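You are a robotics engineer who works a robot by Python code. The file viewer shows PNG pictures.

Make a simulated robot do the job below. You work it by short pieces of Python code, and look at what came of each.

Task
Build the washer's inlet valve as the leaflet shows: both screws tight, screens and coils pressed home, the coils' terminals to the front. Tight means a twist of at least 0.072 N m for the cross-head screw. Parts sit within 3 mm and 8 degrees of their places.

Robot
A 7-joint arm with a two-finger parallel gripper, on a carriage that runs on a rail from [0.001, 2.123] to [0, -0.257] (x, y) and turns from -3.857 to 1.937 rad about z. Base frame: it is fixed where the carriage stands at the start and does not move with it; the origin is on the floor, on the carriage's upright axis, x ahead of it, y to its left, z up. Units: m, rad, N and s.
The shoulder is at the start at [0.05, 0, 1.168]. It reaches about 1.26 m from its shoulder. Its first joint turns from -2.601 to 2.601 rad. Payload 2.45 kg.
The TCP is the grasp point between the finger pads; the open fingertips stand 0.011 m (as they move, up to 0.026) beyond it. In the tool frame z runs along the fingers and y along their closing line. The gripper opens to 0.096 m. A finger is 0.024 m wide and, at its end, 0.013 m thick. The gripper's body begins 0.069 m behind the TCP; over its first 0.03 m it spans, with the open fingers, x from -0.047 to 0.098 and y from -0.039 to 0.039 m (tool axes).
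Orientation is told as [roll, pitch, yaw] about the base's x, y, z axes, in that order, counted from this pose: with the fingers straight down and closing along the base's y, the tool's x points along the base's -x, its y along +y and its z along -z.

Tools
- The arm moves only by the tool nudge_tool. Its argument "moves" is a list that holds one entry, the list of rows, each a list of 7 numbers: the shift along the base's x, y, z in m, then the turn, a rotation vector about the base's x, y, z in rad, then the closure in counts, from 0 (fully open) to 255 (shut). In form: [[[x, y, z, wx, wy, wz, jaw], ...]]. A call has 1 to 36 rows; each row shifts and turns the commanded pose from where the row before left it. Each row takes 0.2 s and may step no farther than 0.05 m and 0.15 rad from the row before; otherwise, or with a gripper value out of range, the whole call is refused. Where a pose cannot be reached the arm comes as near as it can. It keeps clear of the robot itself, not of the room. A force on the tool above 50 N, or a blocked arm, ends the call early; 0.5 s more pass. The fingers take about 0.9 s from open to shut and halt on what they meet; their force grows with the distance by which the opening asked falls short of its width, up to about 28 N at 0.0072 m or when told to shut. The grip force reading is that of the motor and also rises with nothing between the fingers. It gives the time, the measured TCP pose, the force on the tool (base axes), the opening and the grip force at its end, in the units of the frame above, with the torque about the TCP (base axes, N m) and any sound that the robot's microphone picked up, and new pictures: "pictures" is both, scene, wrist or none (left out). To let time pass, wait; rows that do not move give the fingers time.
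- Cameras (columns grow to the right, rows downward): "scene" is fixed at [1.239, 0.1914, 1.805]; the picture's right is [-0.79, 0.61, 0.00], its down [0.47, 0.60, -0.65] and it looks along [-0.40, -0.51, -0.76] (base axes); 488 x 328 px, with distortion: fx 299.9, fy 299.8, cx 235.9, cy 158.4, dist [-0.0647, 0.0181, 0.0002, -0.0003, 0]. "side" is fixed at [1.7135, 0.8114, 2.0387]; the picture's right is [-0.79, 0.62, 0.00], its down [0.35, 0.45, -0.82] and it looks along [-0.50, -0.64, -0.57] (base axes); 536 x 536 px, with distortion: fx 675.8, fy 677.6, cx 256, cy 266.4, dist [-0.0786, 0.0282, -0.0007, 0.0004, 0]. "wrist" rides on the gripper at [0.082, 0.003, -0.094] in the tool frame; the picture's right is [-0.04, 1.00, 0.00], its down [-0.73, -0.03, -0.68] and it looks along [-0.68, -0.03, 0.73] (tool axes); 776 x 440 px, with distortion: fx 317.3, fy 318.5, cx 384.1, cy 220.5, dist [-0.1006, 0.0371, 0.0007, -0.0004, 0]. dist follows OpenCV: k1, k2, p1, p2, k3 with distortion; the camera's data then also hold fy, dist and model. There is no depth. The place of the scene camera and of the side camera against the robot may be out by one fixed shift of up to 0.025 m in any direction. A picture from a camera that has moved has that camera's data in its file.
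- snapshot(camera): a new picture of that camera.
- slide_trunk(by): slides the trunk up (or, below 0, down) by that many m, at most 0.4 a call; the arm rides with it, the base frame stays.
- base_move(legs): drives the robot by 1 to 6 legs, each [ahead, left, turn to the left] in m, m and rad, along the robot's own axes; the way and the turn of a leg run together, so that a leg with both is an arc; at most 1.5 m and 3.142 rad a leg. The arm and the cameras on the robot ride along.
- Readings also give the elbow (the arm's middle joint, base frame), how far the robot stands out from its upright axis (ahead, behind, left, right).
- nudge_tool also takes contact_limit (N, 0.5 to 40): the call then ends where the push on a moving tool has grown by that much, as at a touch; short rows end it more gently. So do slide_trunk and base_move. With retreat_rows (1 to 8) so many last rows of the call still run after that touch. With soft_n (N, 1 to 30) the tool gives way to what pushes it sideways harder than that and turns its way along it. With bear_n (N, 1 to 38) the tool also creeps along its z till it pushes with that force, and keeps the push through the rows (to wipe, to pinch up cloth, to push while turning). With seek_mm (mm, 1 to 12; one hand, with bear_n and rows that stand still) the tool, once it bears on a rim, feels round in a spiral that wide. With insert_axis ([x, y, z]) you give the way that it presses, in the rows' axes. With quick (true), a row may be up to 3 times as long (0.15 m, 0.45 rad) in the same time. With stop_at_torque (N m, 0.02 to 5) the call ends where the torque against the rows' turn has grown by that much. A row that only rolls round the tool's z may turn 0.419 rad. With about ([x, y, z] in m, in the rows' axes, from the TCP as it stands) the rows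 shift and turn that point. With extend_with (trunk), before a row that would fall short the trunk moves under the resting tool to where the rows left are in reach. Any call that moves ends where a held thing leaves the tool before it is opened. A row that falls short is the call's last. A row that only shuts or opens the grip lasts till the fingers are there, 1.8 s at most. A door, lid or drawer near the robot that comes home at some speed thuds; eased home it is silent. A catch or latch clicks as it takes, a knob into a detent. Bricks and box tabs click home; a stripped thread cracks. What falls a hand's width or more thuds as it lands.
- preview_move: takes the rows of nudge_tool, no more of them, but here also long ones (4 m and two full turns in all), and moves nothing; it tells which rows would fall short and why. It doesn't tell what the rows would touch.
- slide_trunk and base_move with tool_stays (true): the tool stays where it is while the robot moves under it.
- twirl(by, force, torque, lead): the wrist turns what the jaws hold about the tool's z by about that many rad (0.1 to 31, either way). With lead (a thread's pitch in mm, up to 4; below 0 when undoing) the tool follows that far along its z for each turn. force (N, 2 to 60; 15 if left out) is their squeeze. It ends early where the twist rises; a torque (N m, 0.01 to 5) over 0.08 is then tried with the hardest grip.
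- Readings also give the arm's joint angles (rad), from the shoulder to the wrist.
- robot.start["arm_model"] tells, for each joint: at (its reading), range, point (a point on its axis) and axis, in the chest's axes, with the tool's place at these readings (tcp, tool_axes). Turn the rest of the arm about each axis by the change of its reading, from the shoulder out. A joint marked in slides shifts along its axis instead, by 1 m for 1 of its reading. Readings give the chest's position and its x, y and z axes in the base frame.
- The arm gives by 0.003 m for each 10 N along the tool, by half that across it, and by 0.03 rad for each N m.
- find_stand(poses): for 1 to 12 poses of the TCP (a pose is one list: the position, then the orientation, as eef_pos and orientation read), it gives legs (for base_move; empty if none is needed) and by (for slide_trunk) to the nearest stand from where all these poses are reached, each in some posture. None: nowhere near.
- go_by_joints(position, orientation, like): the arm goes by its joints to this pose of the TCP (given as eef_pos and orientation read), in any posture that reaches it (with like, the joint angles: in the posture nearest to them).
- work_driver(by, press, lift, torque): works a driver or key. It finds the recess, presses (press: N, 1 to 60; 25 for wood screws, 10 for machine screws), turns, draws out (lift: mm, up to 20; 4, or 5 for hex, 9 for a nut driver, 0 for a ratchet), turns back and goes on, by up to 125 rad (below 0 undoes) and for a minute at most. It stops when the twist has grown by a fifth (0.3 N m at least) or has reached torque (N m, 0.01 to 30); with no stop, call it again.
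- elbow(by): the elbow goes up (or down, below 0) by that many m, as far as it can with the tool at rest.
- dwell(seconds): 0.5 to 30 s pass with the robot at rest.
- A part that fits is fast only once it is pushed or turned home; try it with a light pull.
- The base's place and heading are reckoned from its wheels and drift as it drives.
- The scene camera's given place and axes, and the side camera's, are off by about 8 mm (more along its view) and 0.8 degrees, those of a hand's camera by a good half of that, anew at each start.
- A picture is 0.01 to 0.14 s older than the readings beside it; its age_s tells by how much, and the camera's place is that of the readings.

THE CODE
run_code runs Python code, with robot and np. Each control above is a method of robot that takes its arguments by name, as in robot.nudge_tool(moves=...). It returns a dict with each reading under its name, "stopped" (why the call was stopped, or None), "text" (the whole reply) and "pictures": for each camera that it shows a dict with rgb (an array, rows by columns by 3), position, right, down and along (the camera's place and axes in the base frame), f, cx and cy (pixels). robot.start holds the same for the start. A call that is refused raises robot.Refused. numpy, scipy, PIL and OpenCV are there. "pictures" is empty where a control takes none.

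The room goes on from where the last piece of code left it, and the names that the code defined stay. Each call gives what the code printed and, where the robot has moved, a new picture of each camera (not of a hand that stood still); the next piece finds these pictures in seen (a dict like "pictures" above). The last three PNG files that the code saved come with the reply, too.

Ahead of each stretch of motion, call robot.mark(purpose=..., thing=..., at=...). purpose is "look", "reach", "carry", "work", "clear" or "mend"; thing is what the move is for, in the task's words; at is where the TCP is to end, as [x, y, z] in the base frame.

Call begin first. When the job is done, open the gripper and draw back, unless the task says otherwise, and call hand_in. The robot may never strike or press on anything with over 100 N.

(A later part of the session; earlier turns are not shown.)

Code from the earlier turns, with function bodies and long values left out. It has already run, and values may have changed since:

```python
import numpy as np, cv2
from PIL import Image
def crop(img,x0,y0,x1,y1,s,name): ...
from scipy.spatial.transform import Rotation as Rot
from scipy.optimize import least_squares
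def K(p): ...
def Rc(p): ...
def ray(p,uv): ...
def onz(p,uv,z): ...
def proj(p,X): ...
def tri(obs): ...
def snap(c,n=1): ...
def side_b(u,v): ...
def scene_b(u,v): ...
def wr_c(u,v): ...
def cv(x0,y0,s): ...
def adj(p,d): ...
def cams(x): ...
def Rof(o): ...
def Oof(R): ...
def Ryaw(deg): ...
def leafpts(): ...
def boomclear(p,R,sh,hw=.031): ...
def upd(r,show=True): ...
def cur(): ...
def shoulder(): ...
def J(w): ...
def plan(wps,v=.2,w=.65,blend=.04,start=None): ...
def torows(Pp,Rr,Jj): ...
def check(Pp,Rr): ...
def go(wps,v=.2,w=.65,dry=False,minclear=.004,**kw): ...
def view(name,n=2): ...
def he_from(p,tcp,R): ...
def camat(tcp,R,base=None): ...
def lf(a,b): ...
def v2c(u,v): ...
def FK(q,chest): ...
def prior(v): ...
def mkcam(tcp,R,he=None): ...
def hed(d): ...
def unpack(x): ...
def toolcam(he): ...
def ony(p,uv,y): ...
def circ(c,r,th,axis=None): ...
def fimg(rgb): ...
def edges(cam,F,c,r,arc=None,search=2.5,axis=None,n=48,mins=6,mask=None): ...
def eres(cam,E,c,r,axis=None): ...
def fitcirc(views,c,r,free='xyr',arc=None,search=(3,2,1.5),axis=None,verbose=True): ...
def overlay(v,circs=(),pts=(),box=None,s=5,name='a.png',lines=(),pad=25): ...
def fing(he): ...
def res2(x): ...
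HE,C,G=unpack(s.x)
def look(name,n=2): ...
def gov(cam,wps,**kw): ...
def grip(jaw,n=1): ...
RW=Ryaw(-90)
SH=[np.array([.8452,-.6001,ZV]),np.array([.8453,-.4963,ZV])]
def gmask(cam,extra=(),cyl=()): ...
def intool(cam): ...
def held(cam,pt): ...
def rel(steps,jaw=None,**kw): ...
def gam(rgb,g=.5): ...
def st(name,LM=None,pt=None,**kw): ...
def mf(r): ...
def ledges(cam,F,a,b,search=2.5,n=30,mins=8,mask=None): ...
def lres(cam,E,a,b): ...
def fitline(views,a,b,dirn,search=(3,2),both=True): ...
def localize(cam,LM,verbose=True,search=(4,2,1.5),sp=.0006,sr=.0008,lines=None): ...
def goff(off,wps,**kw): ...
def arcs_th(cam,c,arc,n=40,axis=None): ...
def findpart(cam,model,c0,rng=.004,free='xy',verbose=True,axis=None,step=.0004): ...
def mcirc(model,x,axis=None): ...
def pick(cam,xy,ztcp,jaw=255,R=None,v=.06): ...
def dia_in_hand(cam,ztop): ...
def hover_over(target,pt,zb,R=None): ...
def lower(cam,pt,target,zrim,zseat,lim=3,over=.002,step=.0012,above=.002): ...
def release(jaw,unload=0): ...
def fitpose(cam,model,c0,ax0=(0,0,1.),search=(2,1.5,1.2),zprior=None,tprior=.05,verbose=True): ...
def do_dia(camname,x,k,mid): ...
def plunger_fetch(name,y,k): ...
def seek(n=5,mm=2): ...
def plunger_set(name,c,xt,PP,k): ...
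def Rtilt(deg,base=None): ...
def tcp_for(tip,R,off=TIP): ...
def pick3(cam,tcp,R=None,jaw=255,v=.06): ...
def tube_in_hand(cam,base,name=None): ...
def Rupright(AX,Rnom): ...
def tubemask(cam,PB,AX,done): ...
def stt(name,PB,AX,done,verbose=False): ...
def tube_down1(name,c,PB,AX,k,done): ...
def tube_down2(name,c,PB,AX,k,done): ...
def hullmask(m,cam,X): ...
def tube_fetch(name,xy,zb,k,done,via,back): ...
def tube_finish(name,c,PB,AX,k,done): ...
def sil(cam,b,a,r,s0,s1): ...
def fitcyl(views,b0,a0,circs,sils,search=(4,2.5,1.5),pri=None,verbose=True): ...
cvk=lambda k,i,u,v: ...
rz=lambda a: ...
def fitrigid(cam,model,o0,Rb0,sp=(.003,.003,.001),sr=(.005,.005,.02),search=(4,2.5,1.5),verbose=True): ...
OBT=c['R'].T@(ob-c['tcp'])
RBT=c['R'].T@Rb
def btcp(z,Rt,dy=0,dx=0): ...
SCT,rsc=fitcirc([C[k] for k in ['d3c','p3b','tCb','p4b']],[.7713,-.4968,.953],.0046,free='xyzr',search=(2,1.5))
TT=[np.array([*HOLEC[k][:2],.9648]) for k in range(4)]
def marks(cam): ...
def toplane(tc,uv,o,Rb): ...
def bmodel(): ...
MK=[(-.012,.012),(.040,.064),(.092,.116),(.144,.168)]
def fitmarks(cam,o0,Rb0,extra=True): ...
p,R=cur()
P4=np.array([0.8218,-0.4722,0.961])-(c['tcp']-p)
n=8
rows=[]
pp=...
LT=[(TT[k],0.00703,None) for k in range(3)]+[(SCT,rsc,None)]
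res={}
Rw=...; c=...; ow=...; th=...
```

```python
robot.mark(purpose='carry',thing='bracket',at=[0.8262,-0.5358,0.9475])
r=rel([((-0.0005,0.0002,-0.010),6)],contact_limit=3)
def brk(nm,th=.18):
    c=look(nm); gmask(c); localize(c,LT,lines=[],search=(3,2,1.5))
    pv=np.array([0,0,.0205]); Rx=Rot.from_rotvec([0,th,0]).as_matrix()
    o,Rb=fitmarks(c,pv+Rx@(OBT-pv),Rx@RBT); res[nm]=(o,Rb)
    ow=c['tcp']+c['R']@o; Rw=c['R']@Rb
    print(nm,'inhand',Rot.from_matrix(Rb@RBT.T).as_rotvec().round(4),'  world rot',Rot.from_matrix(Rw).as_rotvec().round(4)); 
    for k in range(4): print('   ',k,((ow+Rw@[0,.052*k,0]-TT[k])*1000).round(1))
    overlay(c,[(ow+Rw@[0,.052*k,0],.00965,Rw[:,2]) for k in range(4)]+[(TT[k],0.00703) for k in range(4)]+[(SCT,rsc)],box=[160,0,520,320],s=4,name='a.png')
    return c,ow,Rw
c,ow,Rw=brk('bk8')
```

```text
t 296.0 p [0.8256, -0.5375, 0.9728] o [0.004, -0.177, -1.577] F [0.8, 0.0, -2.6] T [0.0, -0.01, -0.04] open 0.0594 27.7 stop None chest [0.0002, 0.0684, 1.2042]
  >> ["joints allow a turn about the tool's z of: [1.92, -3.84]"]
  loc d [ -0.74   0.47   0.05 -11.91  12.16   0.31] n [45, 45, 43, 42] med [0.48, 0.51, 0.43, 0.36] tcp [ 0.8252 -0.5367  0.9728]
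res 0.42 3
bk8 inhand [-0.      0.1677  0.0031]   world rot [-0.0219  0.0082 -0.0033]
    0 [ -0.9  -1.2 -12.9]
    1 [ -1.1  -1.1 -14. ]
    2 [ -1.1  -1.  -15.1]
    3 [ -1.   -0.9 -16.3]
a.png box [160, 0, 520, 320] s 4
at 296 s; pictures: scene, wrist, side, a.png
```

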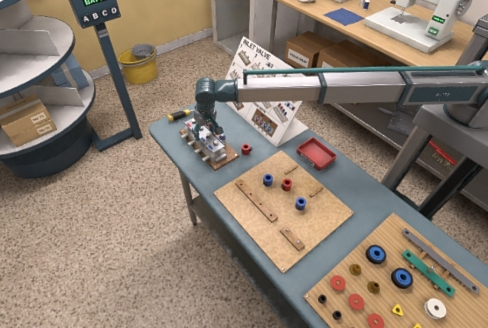

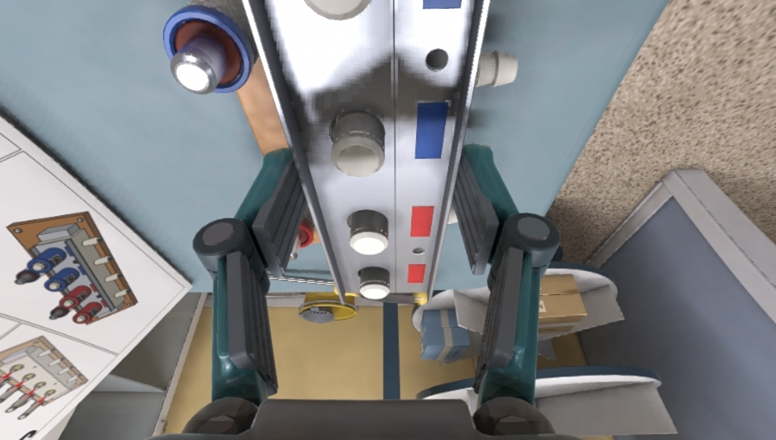

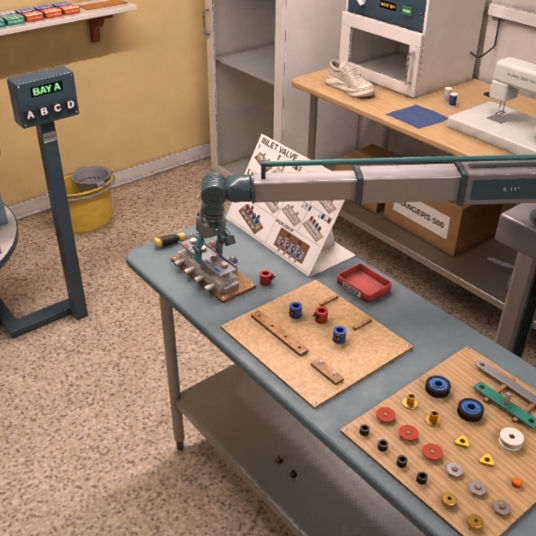

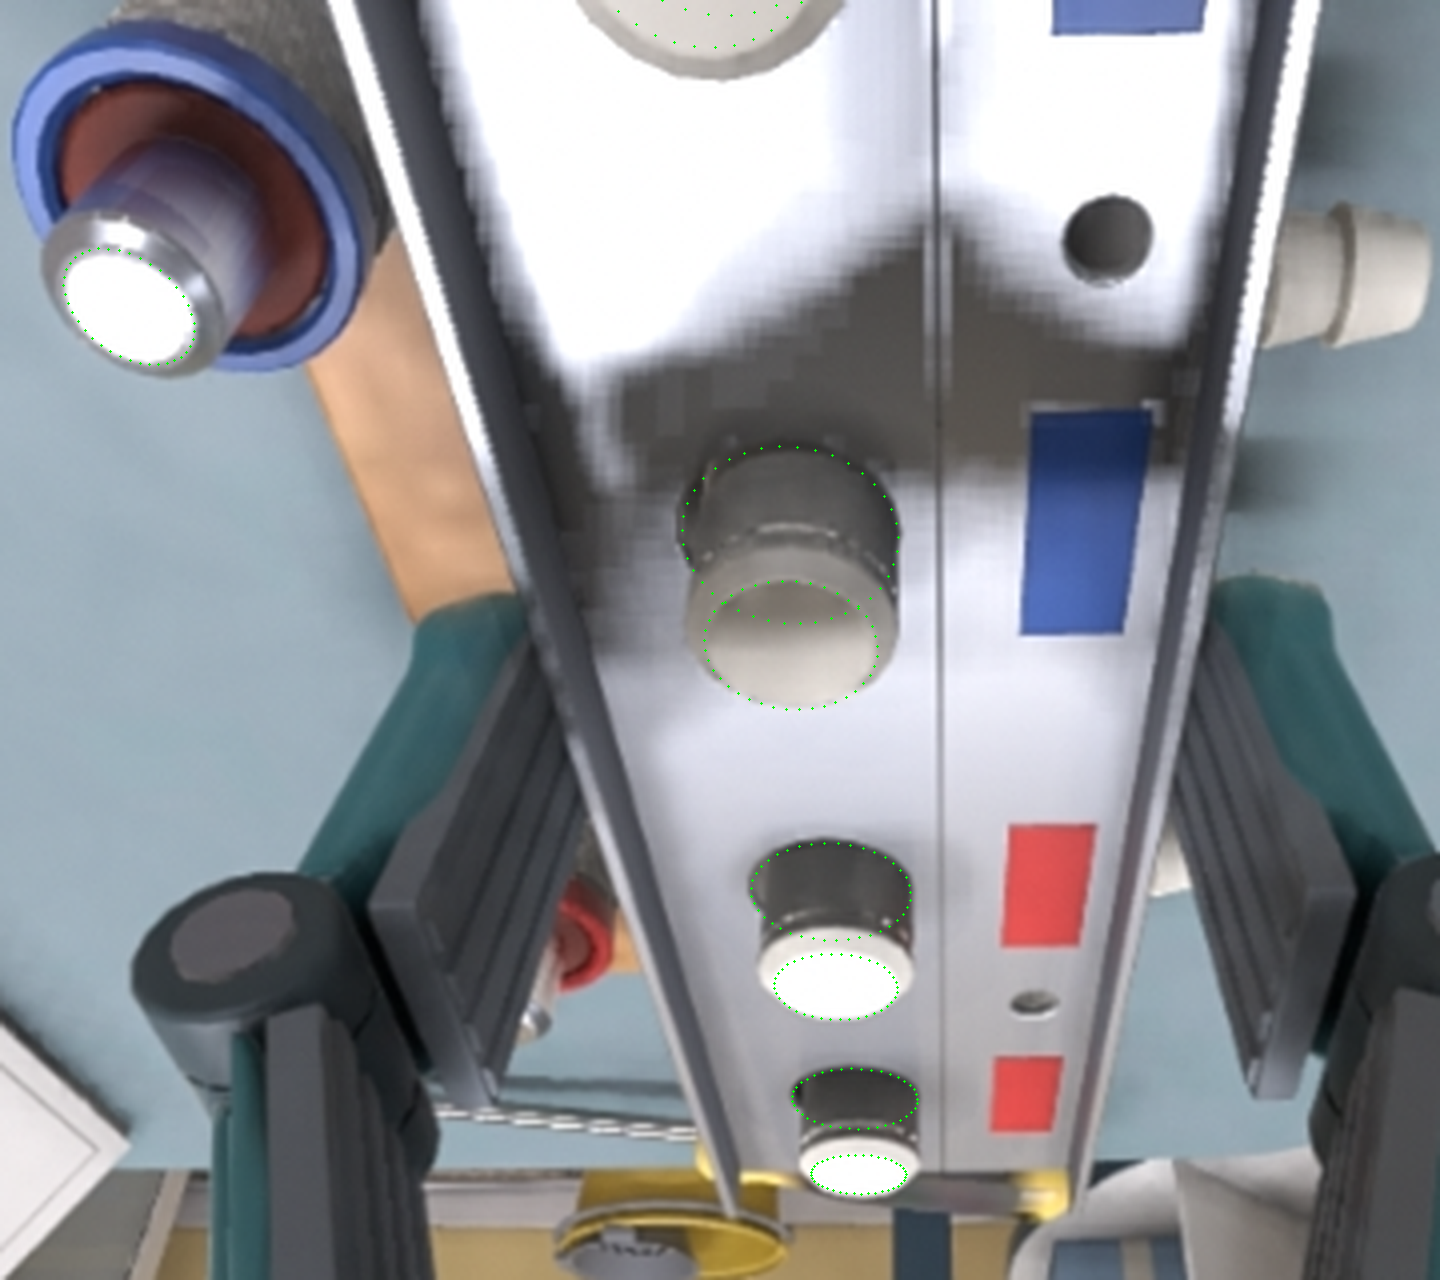

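```python
r=rel([((0.0008,0.0008,-0.004),2),((0,0,-0.016),5),((0,0,-0.007),5)],contact_limit=4)
c,ow,Rw=brk('bk9')
```

```text
t 298.6 p [0.8267, -0.5361, 0.9502] o [0.004, -0.177, -1.577] F [0.2, 0.3, 0.3] T [0.05, 0.02, 0.0] open 0.0594 27.7 stop None chest [-0.0001, 0.0686, 1.2042]
  >> ["joints allow a turn about the tool's z of: [1.92, -3.84]"]
  loc d [-0.59  0.4  -0.29  0.33 -6.65 -0.36] n [48, 45, 41, 42] med [0.28, 0.28, 0.26, 0.36] tcp [ 0.8259 -0.5357  0.9499]
res 0.63 3
bk9 inhand [0.0029 0.165  0.0032]   world rot [-0.012  -0.0066 -0.0052]
    0 [  0.1  -0.4 -37.2]
    1 [ -0.   -0.3 -37.8]
    2 [  0.2  -0.2 -38.4]
    3 [  0.3  -0.1 -39.1]
a.png box [160, 0, 520, 320] s 4
at 299 s; pictures: scene, wrist, side, a.png
```

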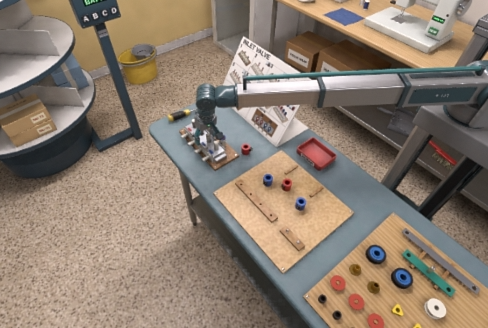

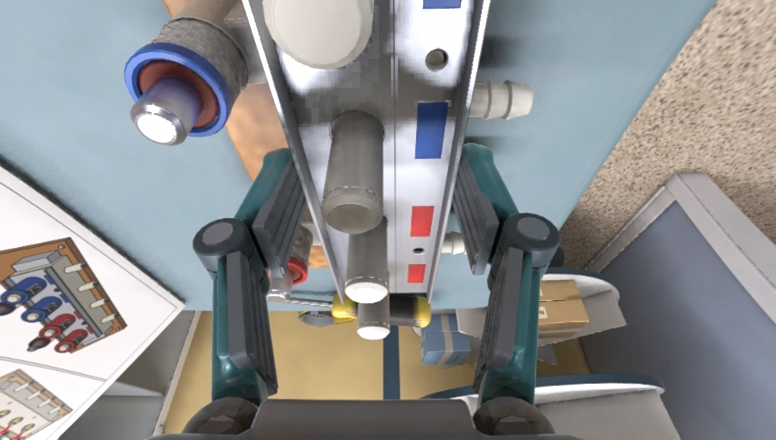

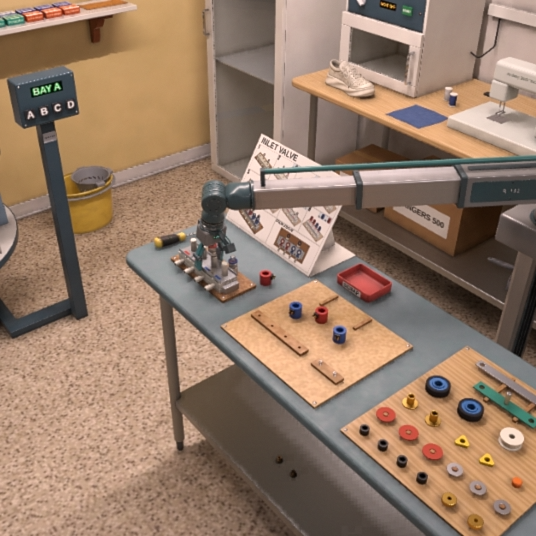

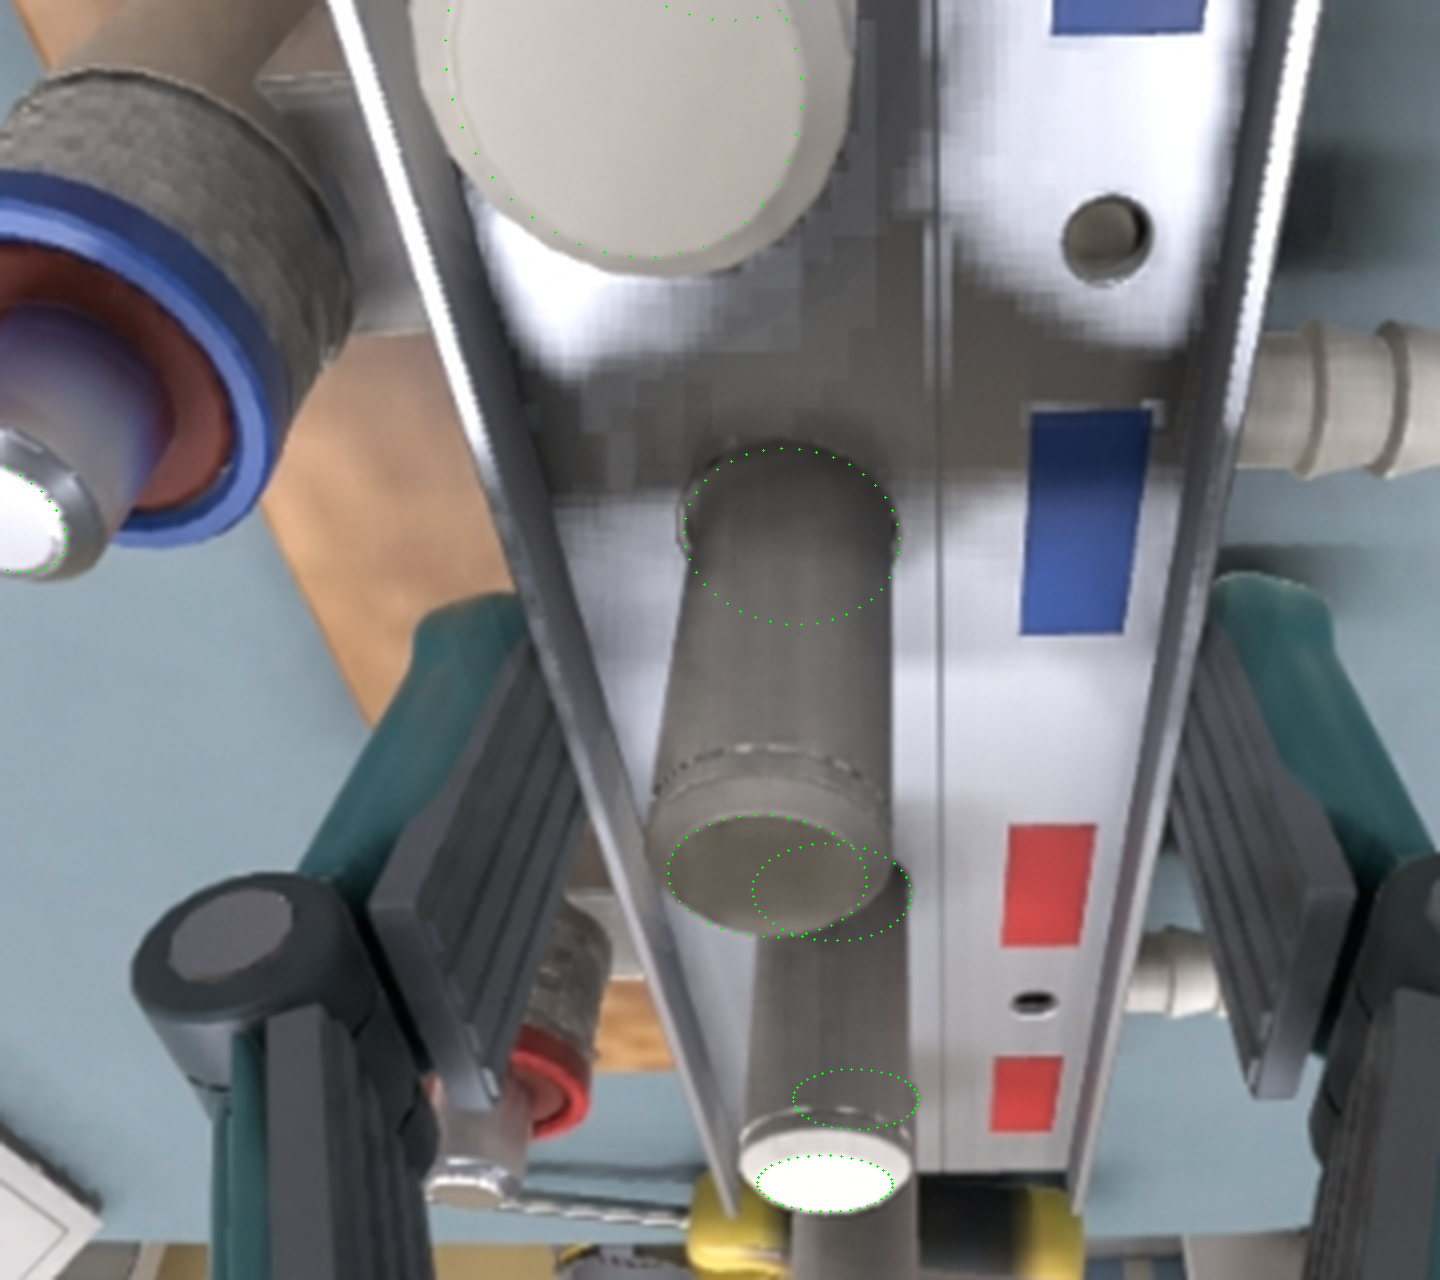

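```python
print(SH)
c=look('bk9b',n=4); c.update({k:C['bk9'][k] for k in ['position','right','down','along','tcp','R']})
a=overlay(c,[(np.r_[SH[1][:2],0.924],0.00255)],box=[417,40,457,80],s=20,name=None)
b=overlay(c,[(np.r_[SH[0][:2],0.924],0.00255)],box=[398,230,438,270],s=20,name=None)
Image.fromarray(np.hstack([a,b])).save('a.png')
# earlier view of the bare holes
c2=C['tLg']; 
a=overlay(c2,[(np.r_[SH[1][:2],0.924],0.00255)],s=16,name='b.png',pad=20)
```

```text
[array([ 0.8452, -0.6001,  0.924 ]), array([ 0.8453, -0.4963,  0.924 ])]
b.png box [407, 115, 458, 157] s 16
at 299 s; pictures: a.png, b.png
```

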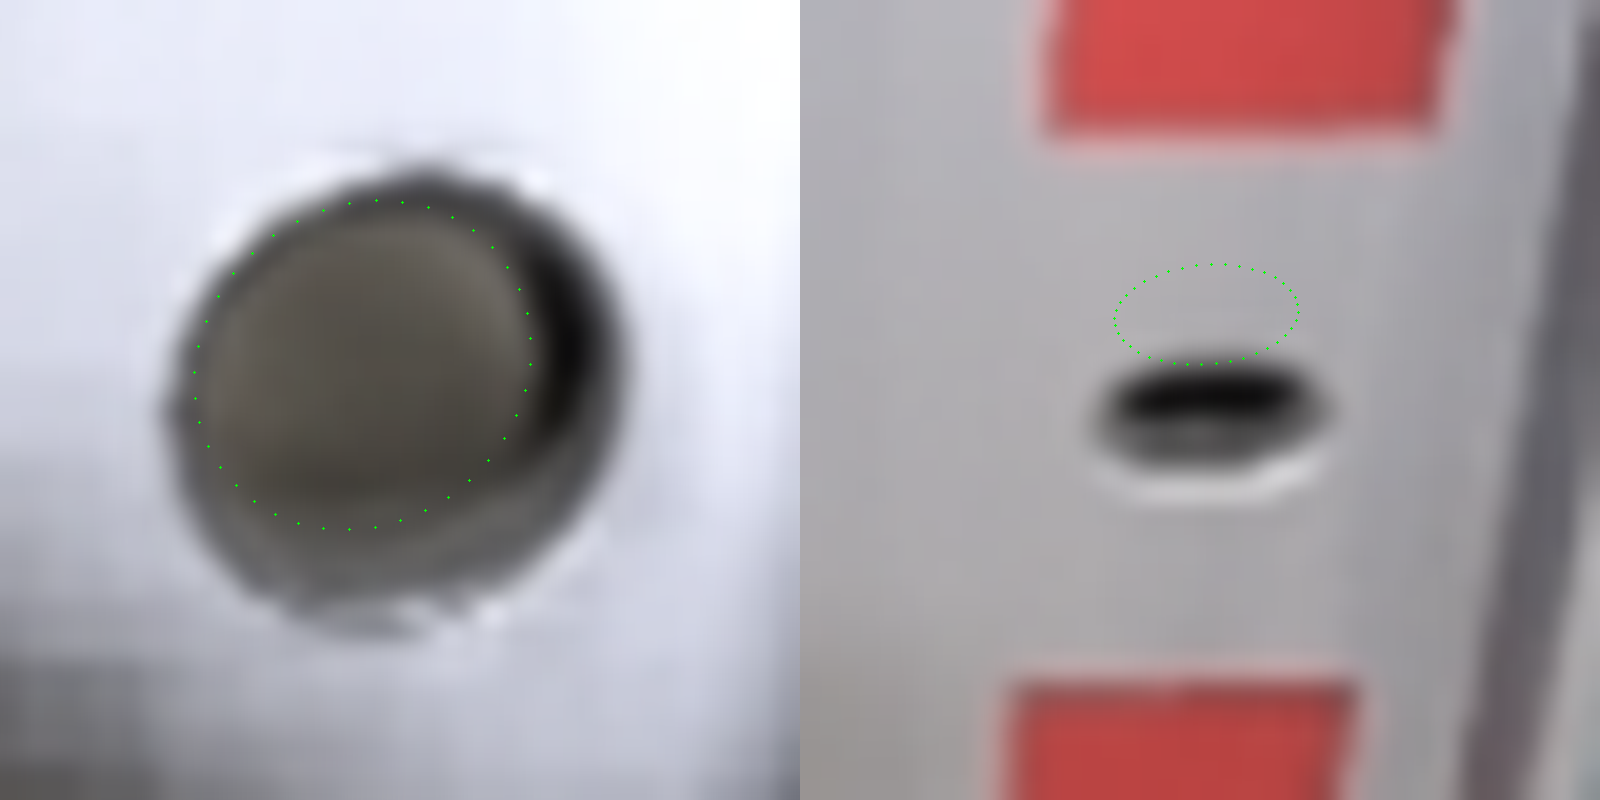

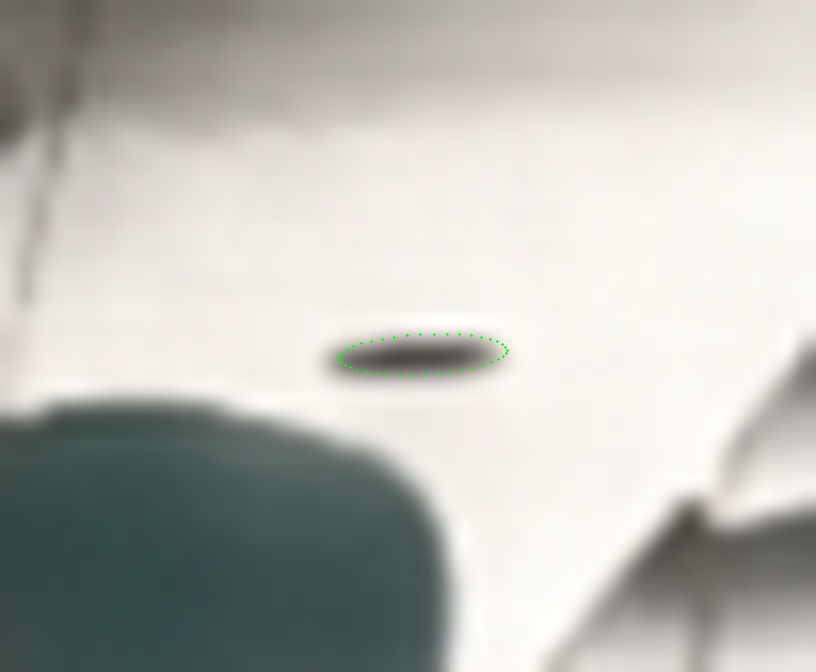

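```python
S0=[np.array([0.835,-0.055,0.905]),np.array([0.835,-0.002,0.905])]
tiles=[]
for nm,c in C.items():
    for k,s in enumerate(S0):
        d=s-c['position']; z=d@c['along']
        if z>0.03 and np.linalg.norm(d)<0.33 and np.linalg.norm(d)<1.9*z:
            uv=proj(c,s[None])[0]
            if 10<uv[0]<766 and 10<uv[1]<430: print(nm,k,uv.round(),np.linalg.norm(d).round(3),(d/np.linalg.norm(d)).round(2)); tiles.append((nm,k,uv,np.linalg.norm(d)))
ims=[]
for nm,k,uv,d in sorted(tiles,key=lambda t:t[3])[:12]:
    h=int(0.018*317/d)+2
    im=cv2.getRectSubPix(C[nm]['rgb'],(2*h,2*h),tuple(map(float,uv))); im=cv2.resize(im,(380,380),interpolation=cv2.INTER_LANCZOS4); cv2.putText(im,f'{nm} {k}',(5,20),0,.7,(0,255,0),2); ims.append(im)
while len(ims)%4: ims.append(np.zeros_like(ims[0]))
Image.fromarray(np.vstack([np.hstack(ims[i:i+4]) for i in range(0,len(ims),4)])).save('a.png')
```

```text
v5 0 [375.  69.] 0.149 [-0.03 -0.28 -0.96]
g1a 0 [384.  99.] 0.104 [-0.01 -0.36 -0.93]
g1b 0 [388. 100.] 0.104 [-0.   -0.37 -0.93]
g2 0 [242. 137.] 0.156 [-0.42 -0.41 -0.81]
g2a 0 [214. 173.] 0.135 [-0.5  -0.47 -0.73]
g2a 1 [143.  11.] 0.119 [-0.56 -0.09 -0.82]
g2b 0 [213. 173.] 0.134 [-0.5  -0.47 -0.73]
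g2b 1 [142.  12.] 0.119 [-0.56 -0.09 -0.82]
d3 0 [636. 220.] 0.234 [ 0.63 -0.54 -0.57]
d3 1 [691. 139.] 0.211 [ 0.7  -0.34 -0.63]
d3a 0 [679. 255.] 0.218 [ 0.69 -0.56 -0.47]
d3a 1 [764. 167.] 0.193 [ 0.77 -0.35 -0.53]
d4 0 [267. 302.] 0.254 [-0.37 -0.78 -0.51]
d4 1 [243. 254.] 0.216 [-0.44 -0.67 -0.6 ]
d4a 0 [257. 345.] 0.24 [-0.39 -0.83 -0.4 ]
d4a 1 [227. 300.] 0.198 [-0.47 -0.74 -0.48]
tC 0 [457. 292.] 0.266 [ 0.2  -0.81 -0.55]
tC 1 [467. 247.] 0.225 [ 0.23 -0.72 -0.65]
tCa 0 [471. 331.] 0.247 [ 0.23 -0.86 -0.45]
tCa 1 [486. 287.] 0.203 [ 0.28 -0.79 -0.55]
tL 1 [367.  38.] 0.168 [ 0.05 -0.56 -0.83]
at 299 s; pictures: a.png
```

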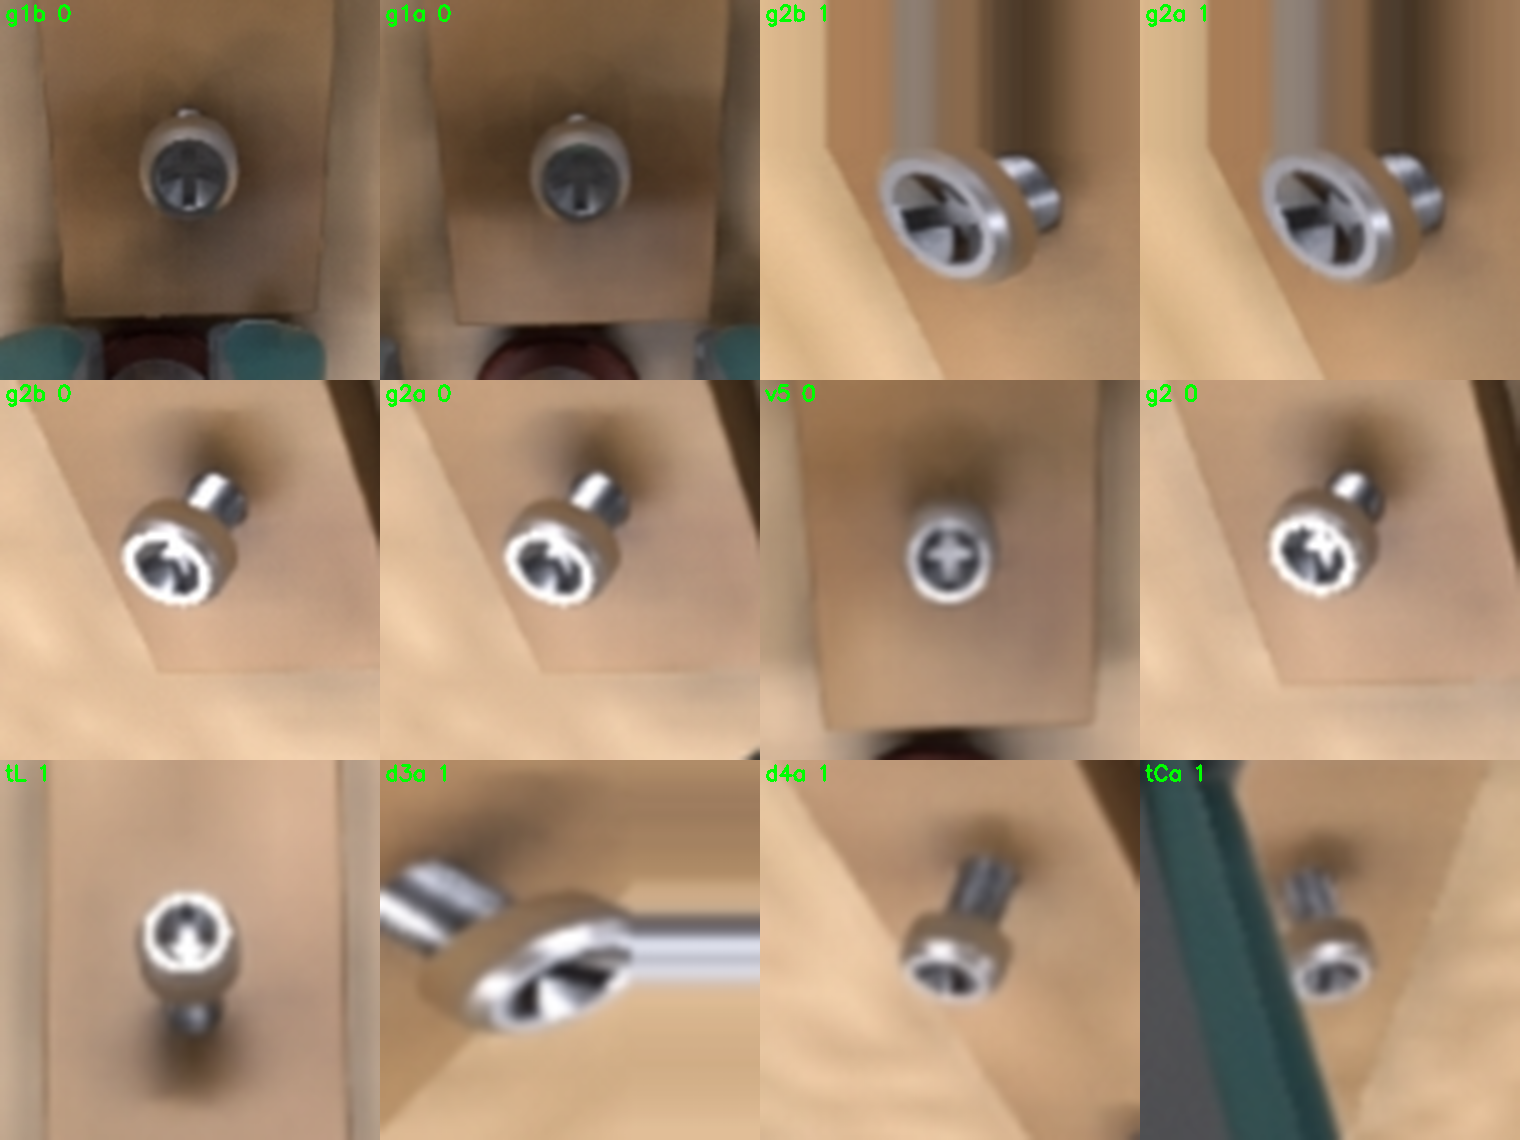

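```python
def tilepix(nm,k,xy):
    t=[t for t in tiles if t[0]==nm and t[1]==k][0]; h=int(0.018*317/t[3])+2
    return t[2]+(np.array(xy)+.5-190)*(2*h/380)
obs={0:[('g1a',(200,180)),('g2a',(169,186)),('v5',(189,178)),('g2',(173,171))],1:[('g2a',(182,215)),('tL',(186,172)),('d4a',(184,218)),('tCa',(194,217))]}
SHD={}
for k in obs:
    A=np.zeros((3,3)); b=np.zeros(3)
    for nm,xy in obs[k]:
        o,d=ray(C[nm],tilepix(nm,k,xy)); M=np.eye(3)-np.outer(d,d); A+=M; b+=M@o
    p=np.linalg.solve(A,b); print(k,p.round(4),[ (proj(C[nm],p[None])[0]-tilepix(nm,k,xy)).round(1) for nm,xy in obs[k]]); SHD[k]=p
    for nm,xy in obs[k]: print('   ',nm,onz(C[nm],tilepix(nm,k,xy),0.907).round(4))
```

```text
0 [ 0.8354 -0.0527  0.9078] [array([-1.8, -1.2]), array([ 0.4, -0.1]), array([ 0.8, -1.2]), array([0.4, 2. ])]
    g1a [ 0.836  -0.0534  0.907 ]
    g2a [ 0.8347 -0.0533  0.907 ]
    v5 [ 0.8351 -0.0534  0.907 ]
    g2 [ 0.8351 -0.0522  0.907 ]
1 [ 0.8351 -0.0029  0.9072] [array([-0.8, -1.4]), array([ 0.1, -1.4]), array([ 0.2, -0.2]), array([-0. , -0.4])]
    g2a [ 0.835  -0.0032  0.907 ]
    tL [ 0.8352 -0.0023  0.907 ]
    d4a [ 0.8347 -0.0034  0.907 ]
    tCa [ 0.8353 -0.0037  0.907 ]
at 299 s; pictures: none, as the robot has not moved
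```

```python
ims=[]
for nm,k in [('g1a',0),('g2a',0),('g2a',1),('tL',1),('d4a',1),('d4a',0)]:
    c=C[nm]; xy=dict(obs[k]).get(nm); p=onz(c,tilepix(nm,k,xy),0.9072) if xy else np.array([0.8349,-0.0535,0.9072])
    uv=proj(c,(p-[0,0,.004])[None])[0]; d=np.linalg.norm(p-c['position']); h=int(0.012*317/d)+2
    box=[int(uv[0])-h,max(0,int(uv[1])-h),int(uv[0])+h,max(0,int(uv[1])-h)+2*h]
    im=overlay(c,[(p,.004),(p-[0,0,.001],.0048),(p-[0,0,.0045],.0048),(np.r_[p[:2],.896],.0023)],box=box,s=12,name=None)
    ims.append(cv2.resize(im,(500,500),interpolation=cv2.INTER_AREA))
Image.fromarray(np.vstack([np.hstack(ims[:3]),np.hstack(ims[3:])])).save('a.png')
```

```text
at 299 s; pictures: a.png
```

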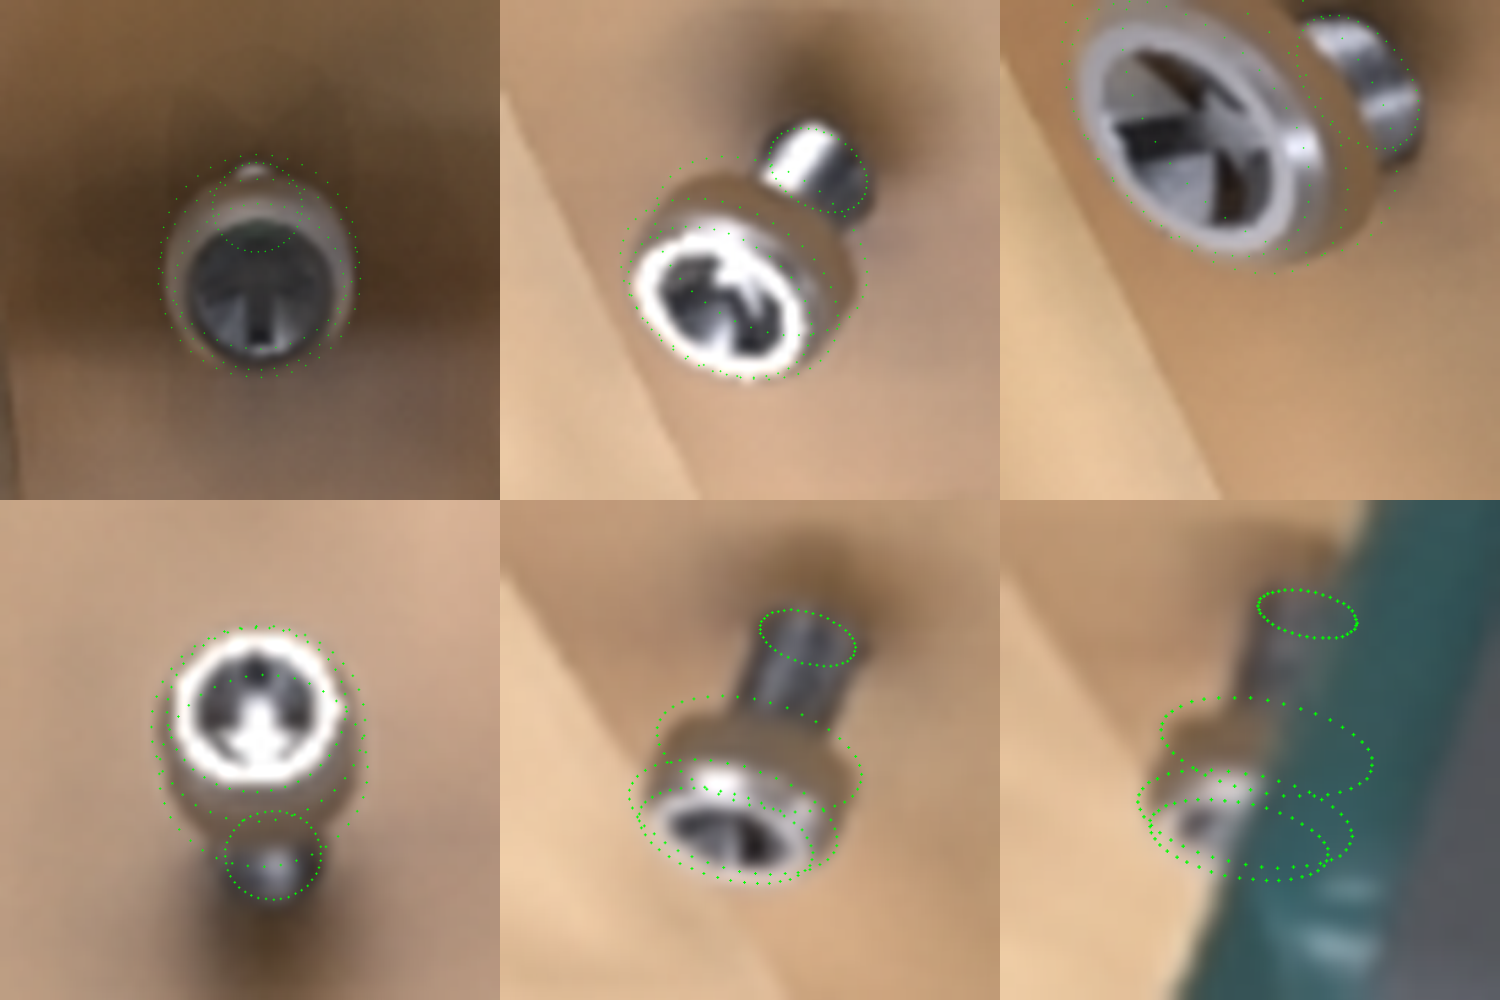

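```python
robot.mark(purpose='clear',thing='bracket',at=[0.8267,-0.53,1.01])
r=release(J(0.069),unload=0.003)
p,R=cur()
SC=[np.array([0.8351,-0.0533,0.9072]),np.array([0.8351,-0.0029,0.9072])]
r=go([(p+[0,0.004,0.05],R,None,.12)])
c=look('bk10')
Image.fromarray(c['rgb']).resize((1552,880),Image.LANCZOS).save('a.png')
robot.mark(purpose='reach',thing='screw',at=[0.8351,-0.0533,0.9275])
p,R=cur()
r=go([((0.83,-0.45,1.025),RW,J(0.05)),((0.8351,-0.12,1.0),RW,J(0.026)),((0.8351,-0.0533,0.953),RW,J(0.026),.12)],v=.24)
c=look('s1')
overlay(c,[(SC[0],.004),(SC[1],.004)],box=[330,0,440,200],s=5,name='b.png');
```

```text
t 299.3 p [0.828, -0.5348, 0.9513] o [0.003, -0.177, -1.577] F [-0.7, -0.3, 0.0] T [0.0, -0.03, 0.01] open 0.0693 0.0 stop None chest [-0.0001, 0.0686, 1.2042]
  >> ["joints allow a turn about the tool's z of: [1.92, -3.84]"]
t 300.5 p [0.8265, -0.5315, 1.0006] o [0.003, -0.177, -1.577] F [0.5, 0.4, -0.2] T [0.02, -0.01, -0.01] open 0.0693 0.0 stop None chest [0.0001, 0.0686, 1.2042]
  >> ["joints allow a turn about the tool's z of: [1.92, -3.84]"]
t 304.1 p [0.8348, -0.0522, 0.9511] o [0.001, 0.001, -1.568] F [0.6, 0.7, -0.1] T [-0.01, 0.03, -0.02] open 0.0264 0.1 stop None chest [-0.0, 0.0685, 1.2042]
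  >> ["joints allow a turn about the tool's z of: [1.571, -4.363]"]
b.png box [330, 0, 440, 200] s 5
at 304 s; pictures: scene, wrist, side, a.png, b.png
```

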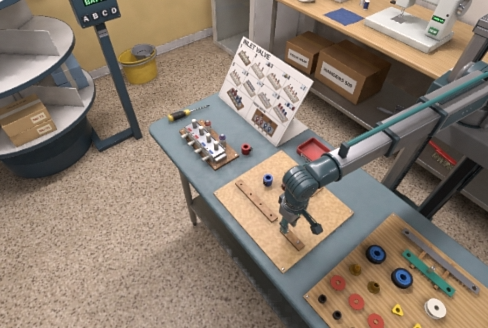

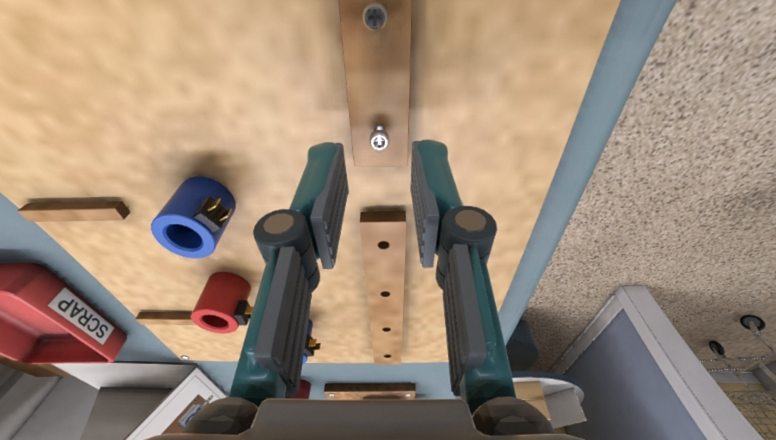

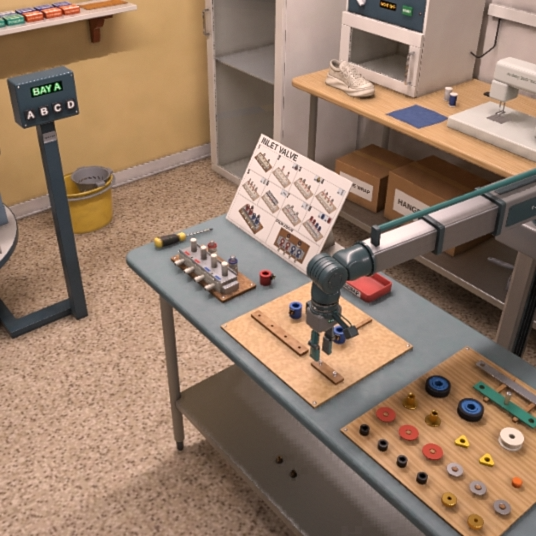

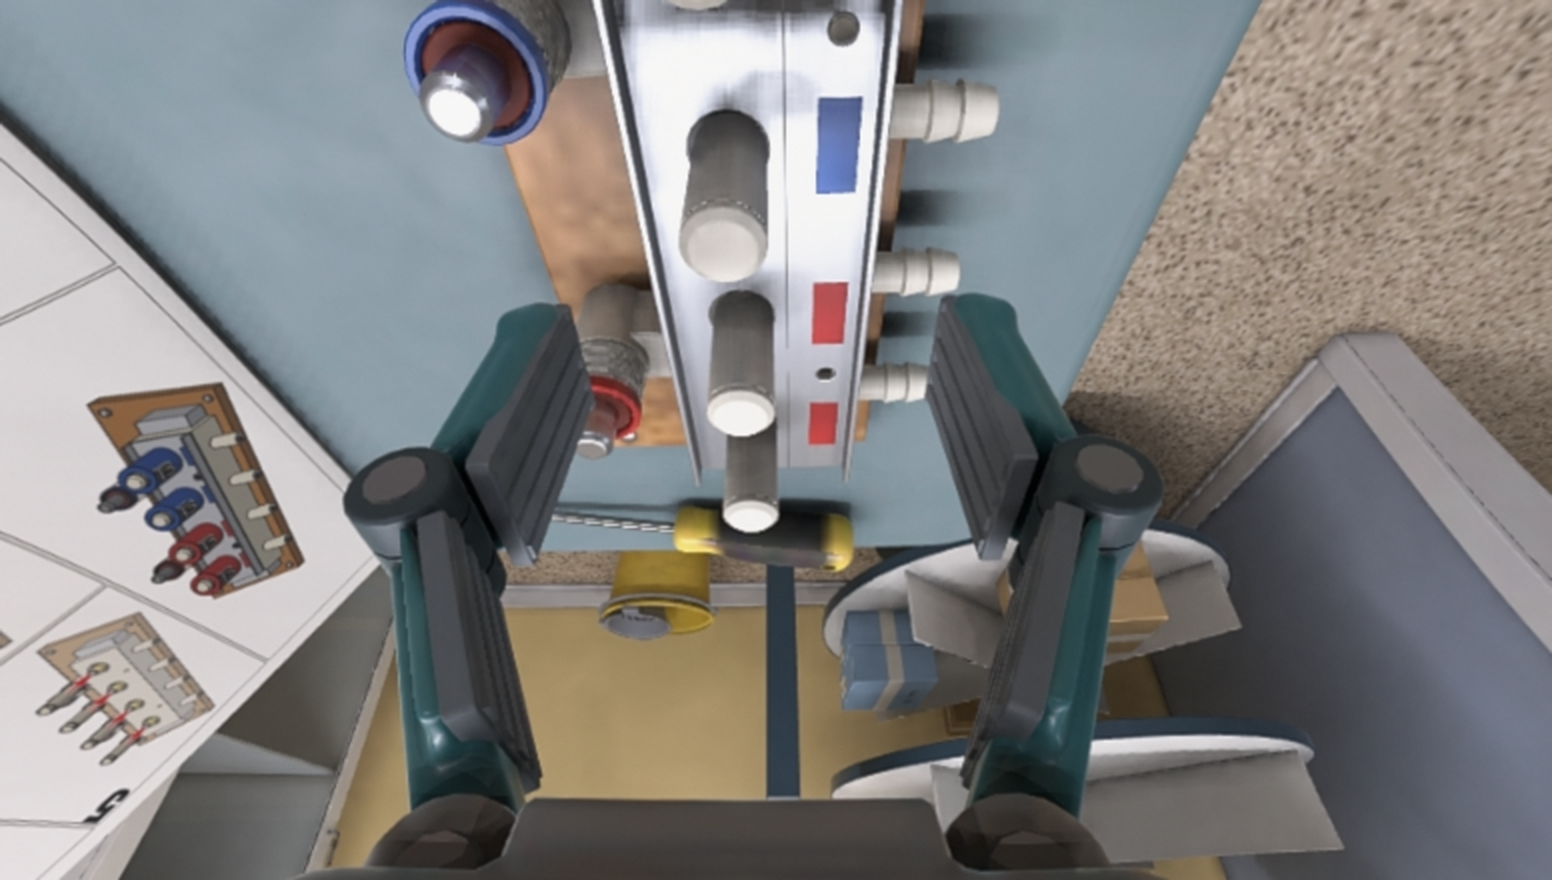

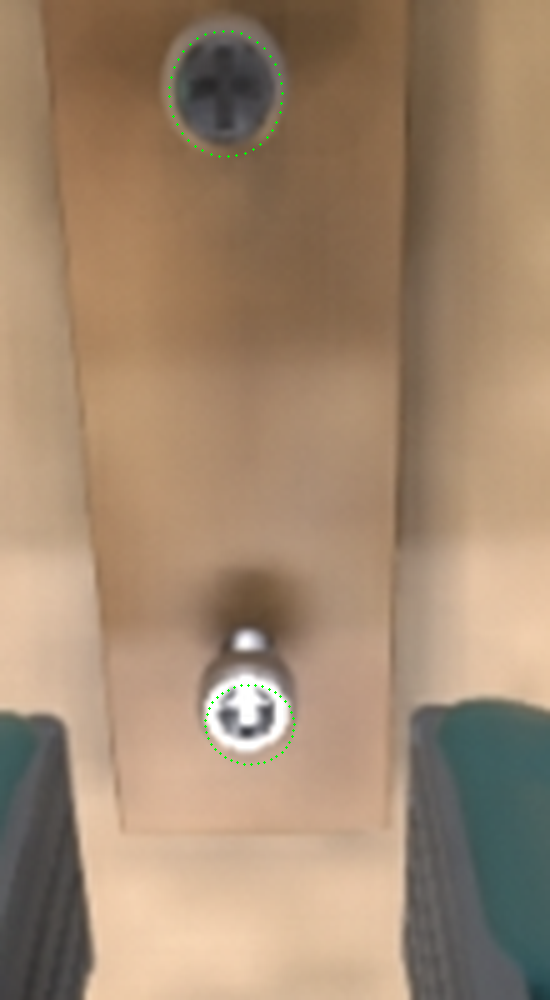

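```python
c=C['s1']
for k in range(2):
    p,r_=fitcirc([c],SC[k]+[0,.0008,0],0.0038,free='xyr',search=(2,1.5,1.2))
c=C['bk10']; gmask(c); localize(c,LT,lines=[],search=(3,2,1.5))
BO=np.array([0.8191,-0.6262,0.926])
o,Rb=fitmarks(c,(BO-c['tcp'])@c['R'],c['R'].T); ow=c['tcp']+c['R']@o; Rw=c['R']@Rb
print(ow.round(4),Rot.from_matrix(Rw).as_rotvec().round(4))
lines=[]
for x in(0.8191+.034,0.8191-.024):
    lines.append((np.array([x,-.653,.926]),np.array([x,-.653,.936])))
    lines.append((np.array([x,-.653,.934]),np.array([x,-.48,.934])))
overlay(c,[(np.r_[SH[k][:2],.926],.0031) for k in range(2)],box=[400,0,460,260],s=6,name='a.png',lines=lines);
overlay(c,[],box=[330,210,440,260],s=12,name='b.png',lines=[],pts=np.array([[x,-.6532,z] for x in (0.8191+.033,0.8191-.023) for z in(.926,.930,.934,.938)]));
```

```text
circle [ 0.8349 -0.0521  0.9072] d=7.59mm n 48 med 0.09
  circle [ 0.8353 -0.0021  0.9072] d=8.20mm n 38 med 0.17
  loc d [-1.77 -0.06 -0.16  0.82 -0.33 -2.08] n [42, 42, 42, 37] med [0.27, 0.24, 0.26, 0.21] tcp [ 0.8256 -0.5309  1.0001]
res 0.74 3
[ 0.8186 -0.6268  0.9247] [-0.011   0.0009 -0.006 ]
a.png box [400, 0, 460, 260] s 6
b.png box [330, 210, 440, 260] s 12
at 304 s; pictures: a.png, b.png
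```

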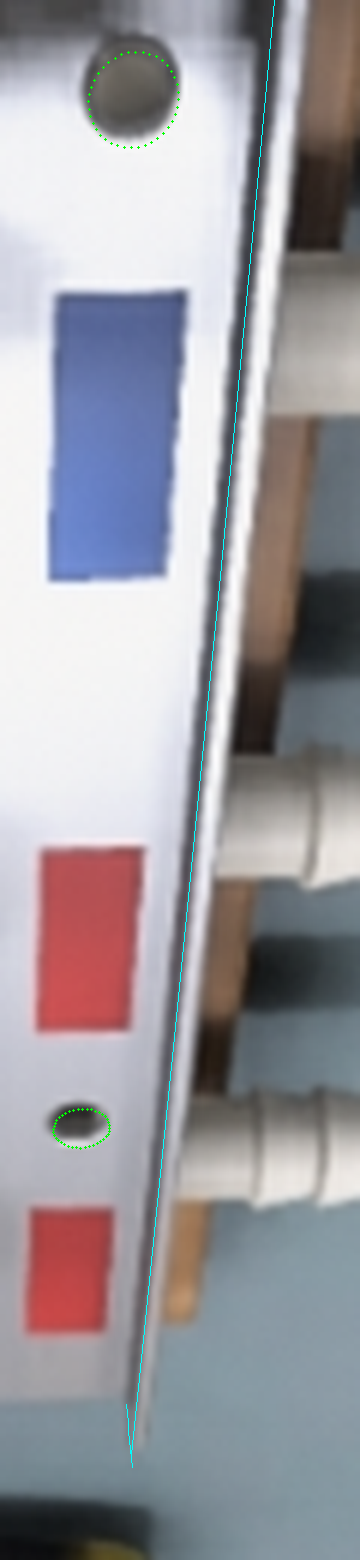

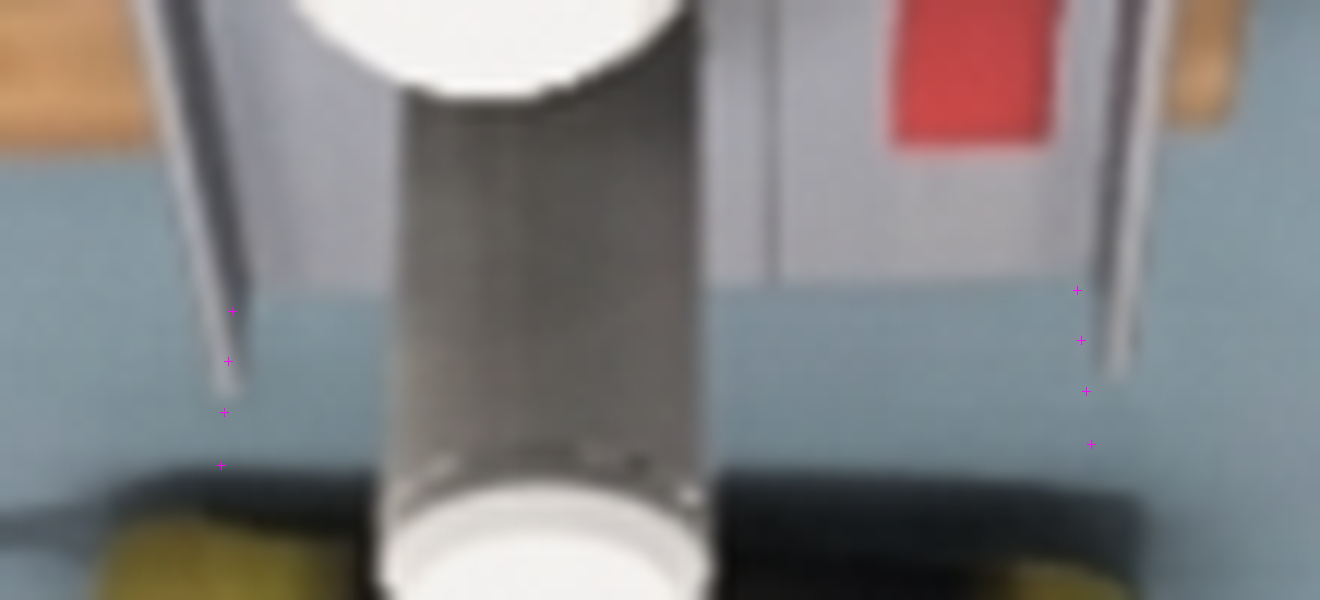

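```python
c=C['s1']
r=gov(c,[((0.8349,-0.0526,0.940),RW,J(0.022),.07),((0.8349,-0.0526,0.9285),RW,J(0.02),.04)])
c=look('s1a')
for k in range(1):
    p,r_=fitcirc([c],np.array([0.8349,-0.0524,0.907]),0.0038,free='xyr',search=(2,1.5,1.2)); print(((p-c['tcp'])@c['R']).round(4))
tips=np.array([c['tcp']+c['R']@[x,y,0.026] for x in(-.012,0,.012) for y in(-.01,.01)])
overlay(c,[(p,.0038),(p-[0,0,.004],.0046)],pts=tips,box=[330,110,440,220],s=10,name='b.png');
```

```text
t 305.3 p [0.8355, -0.0521, 0.9298] o [-0.003, -0.006, -1.567] F [0.1, 0.3, -0.6] T [0.01, 0.0, 0.01] open 0.0207 0.0 stop None chest [-0.0, 0.0686, 1.2042]
  >> ["joints allow a turn about the tool's z of: [1.571, -4.363]"]
  circle [ 0.8353 -0.0522  0.907 ] d=6.50mm n 37 med 0.25
[ 0.0001 -0.0001  0.0228]
b.png box [330, 110, 440, 220] s 10
at 305 s; pictures: scene, wrist, side, b.png
```

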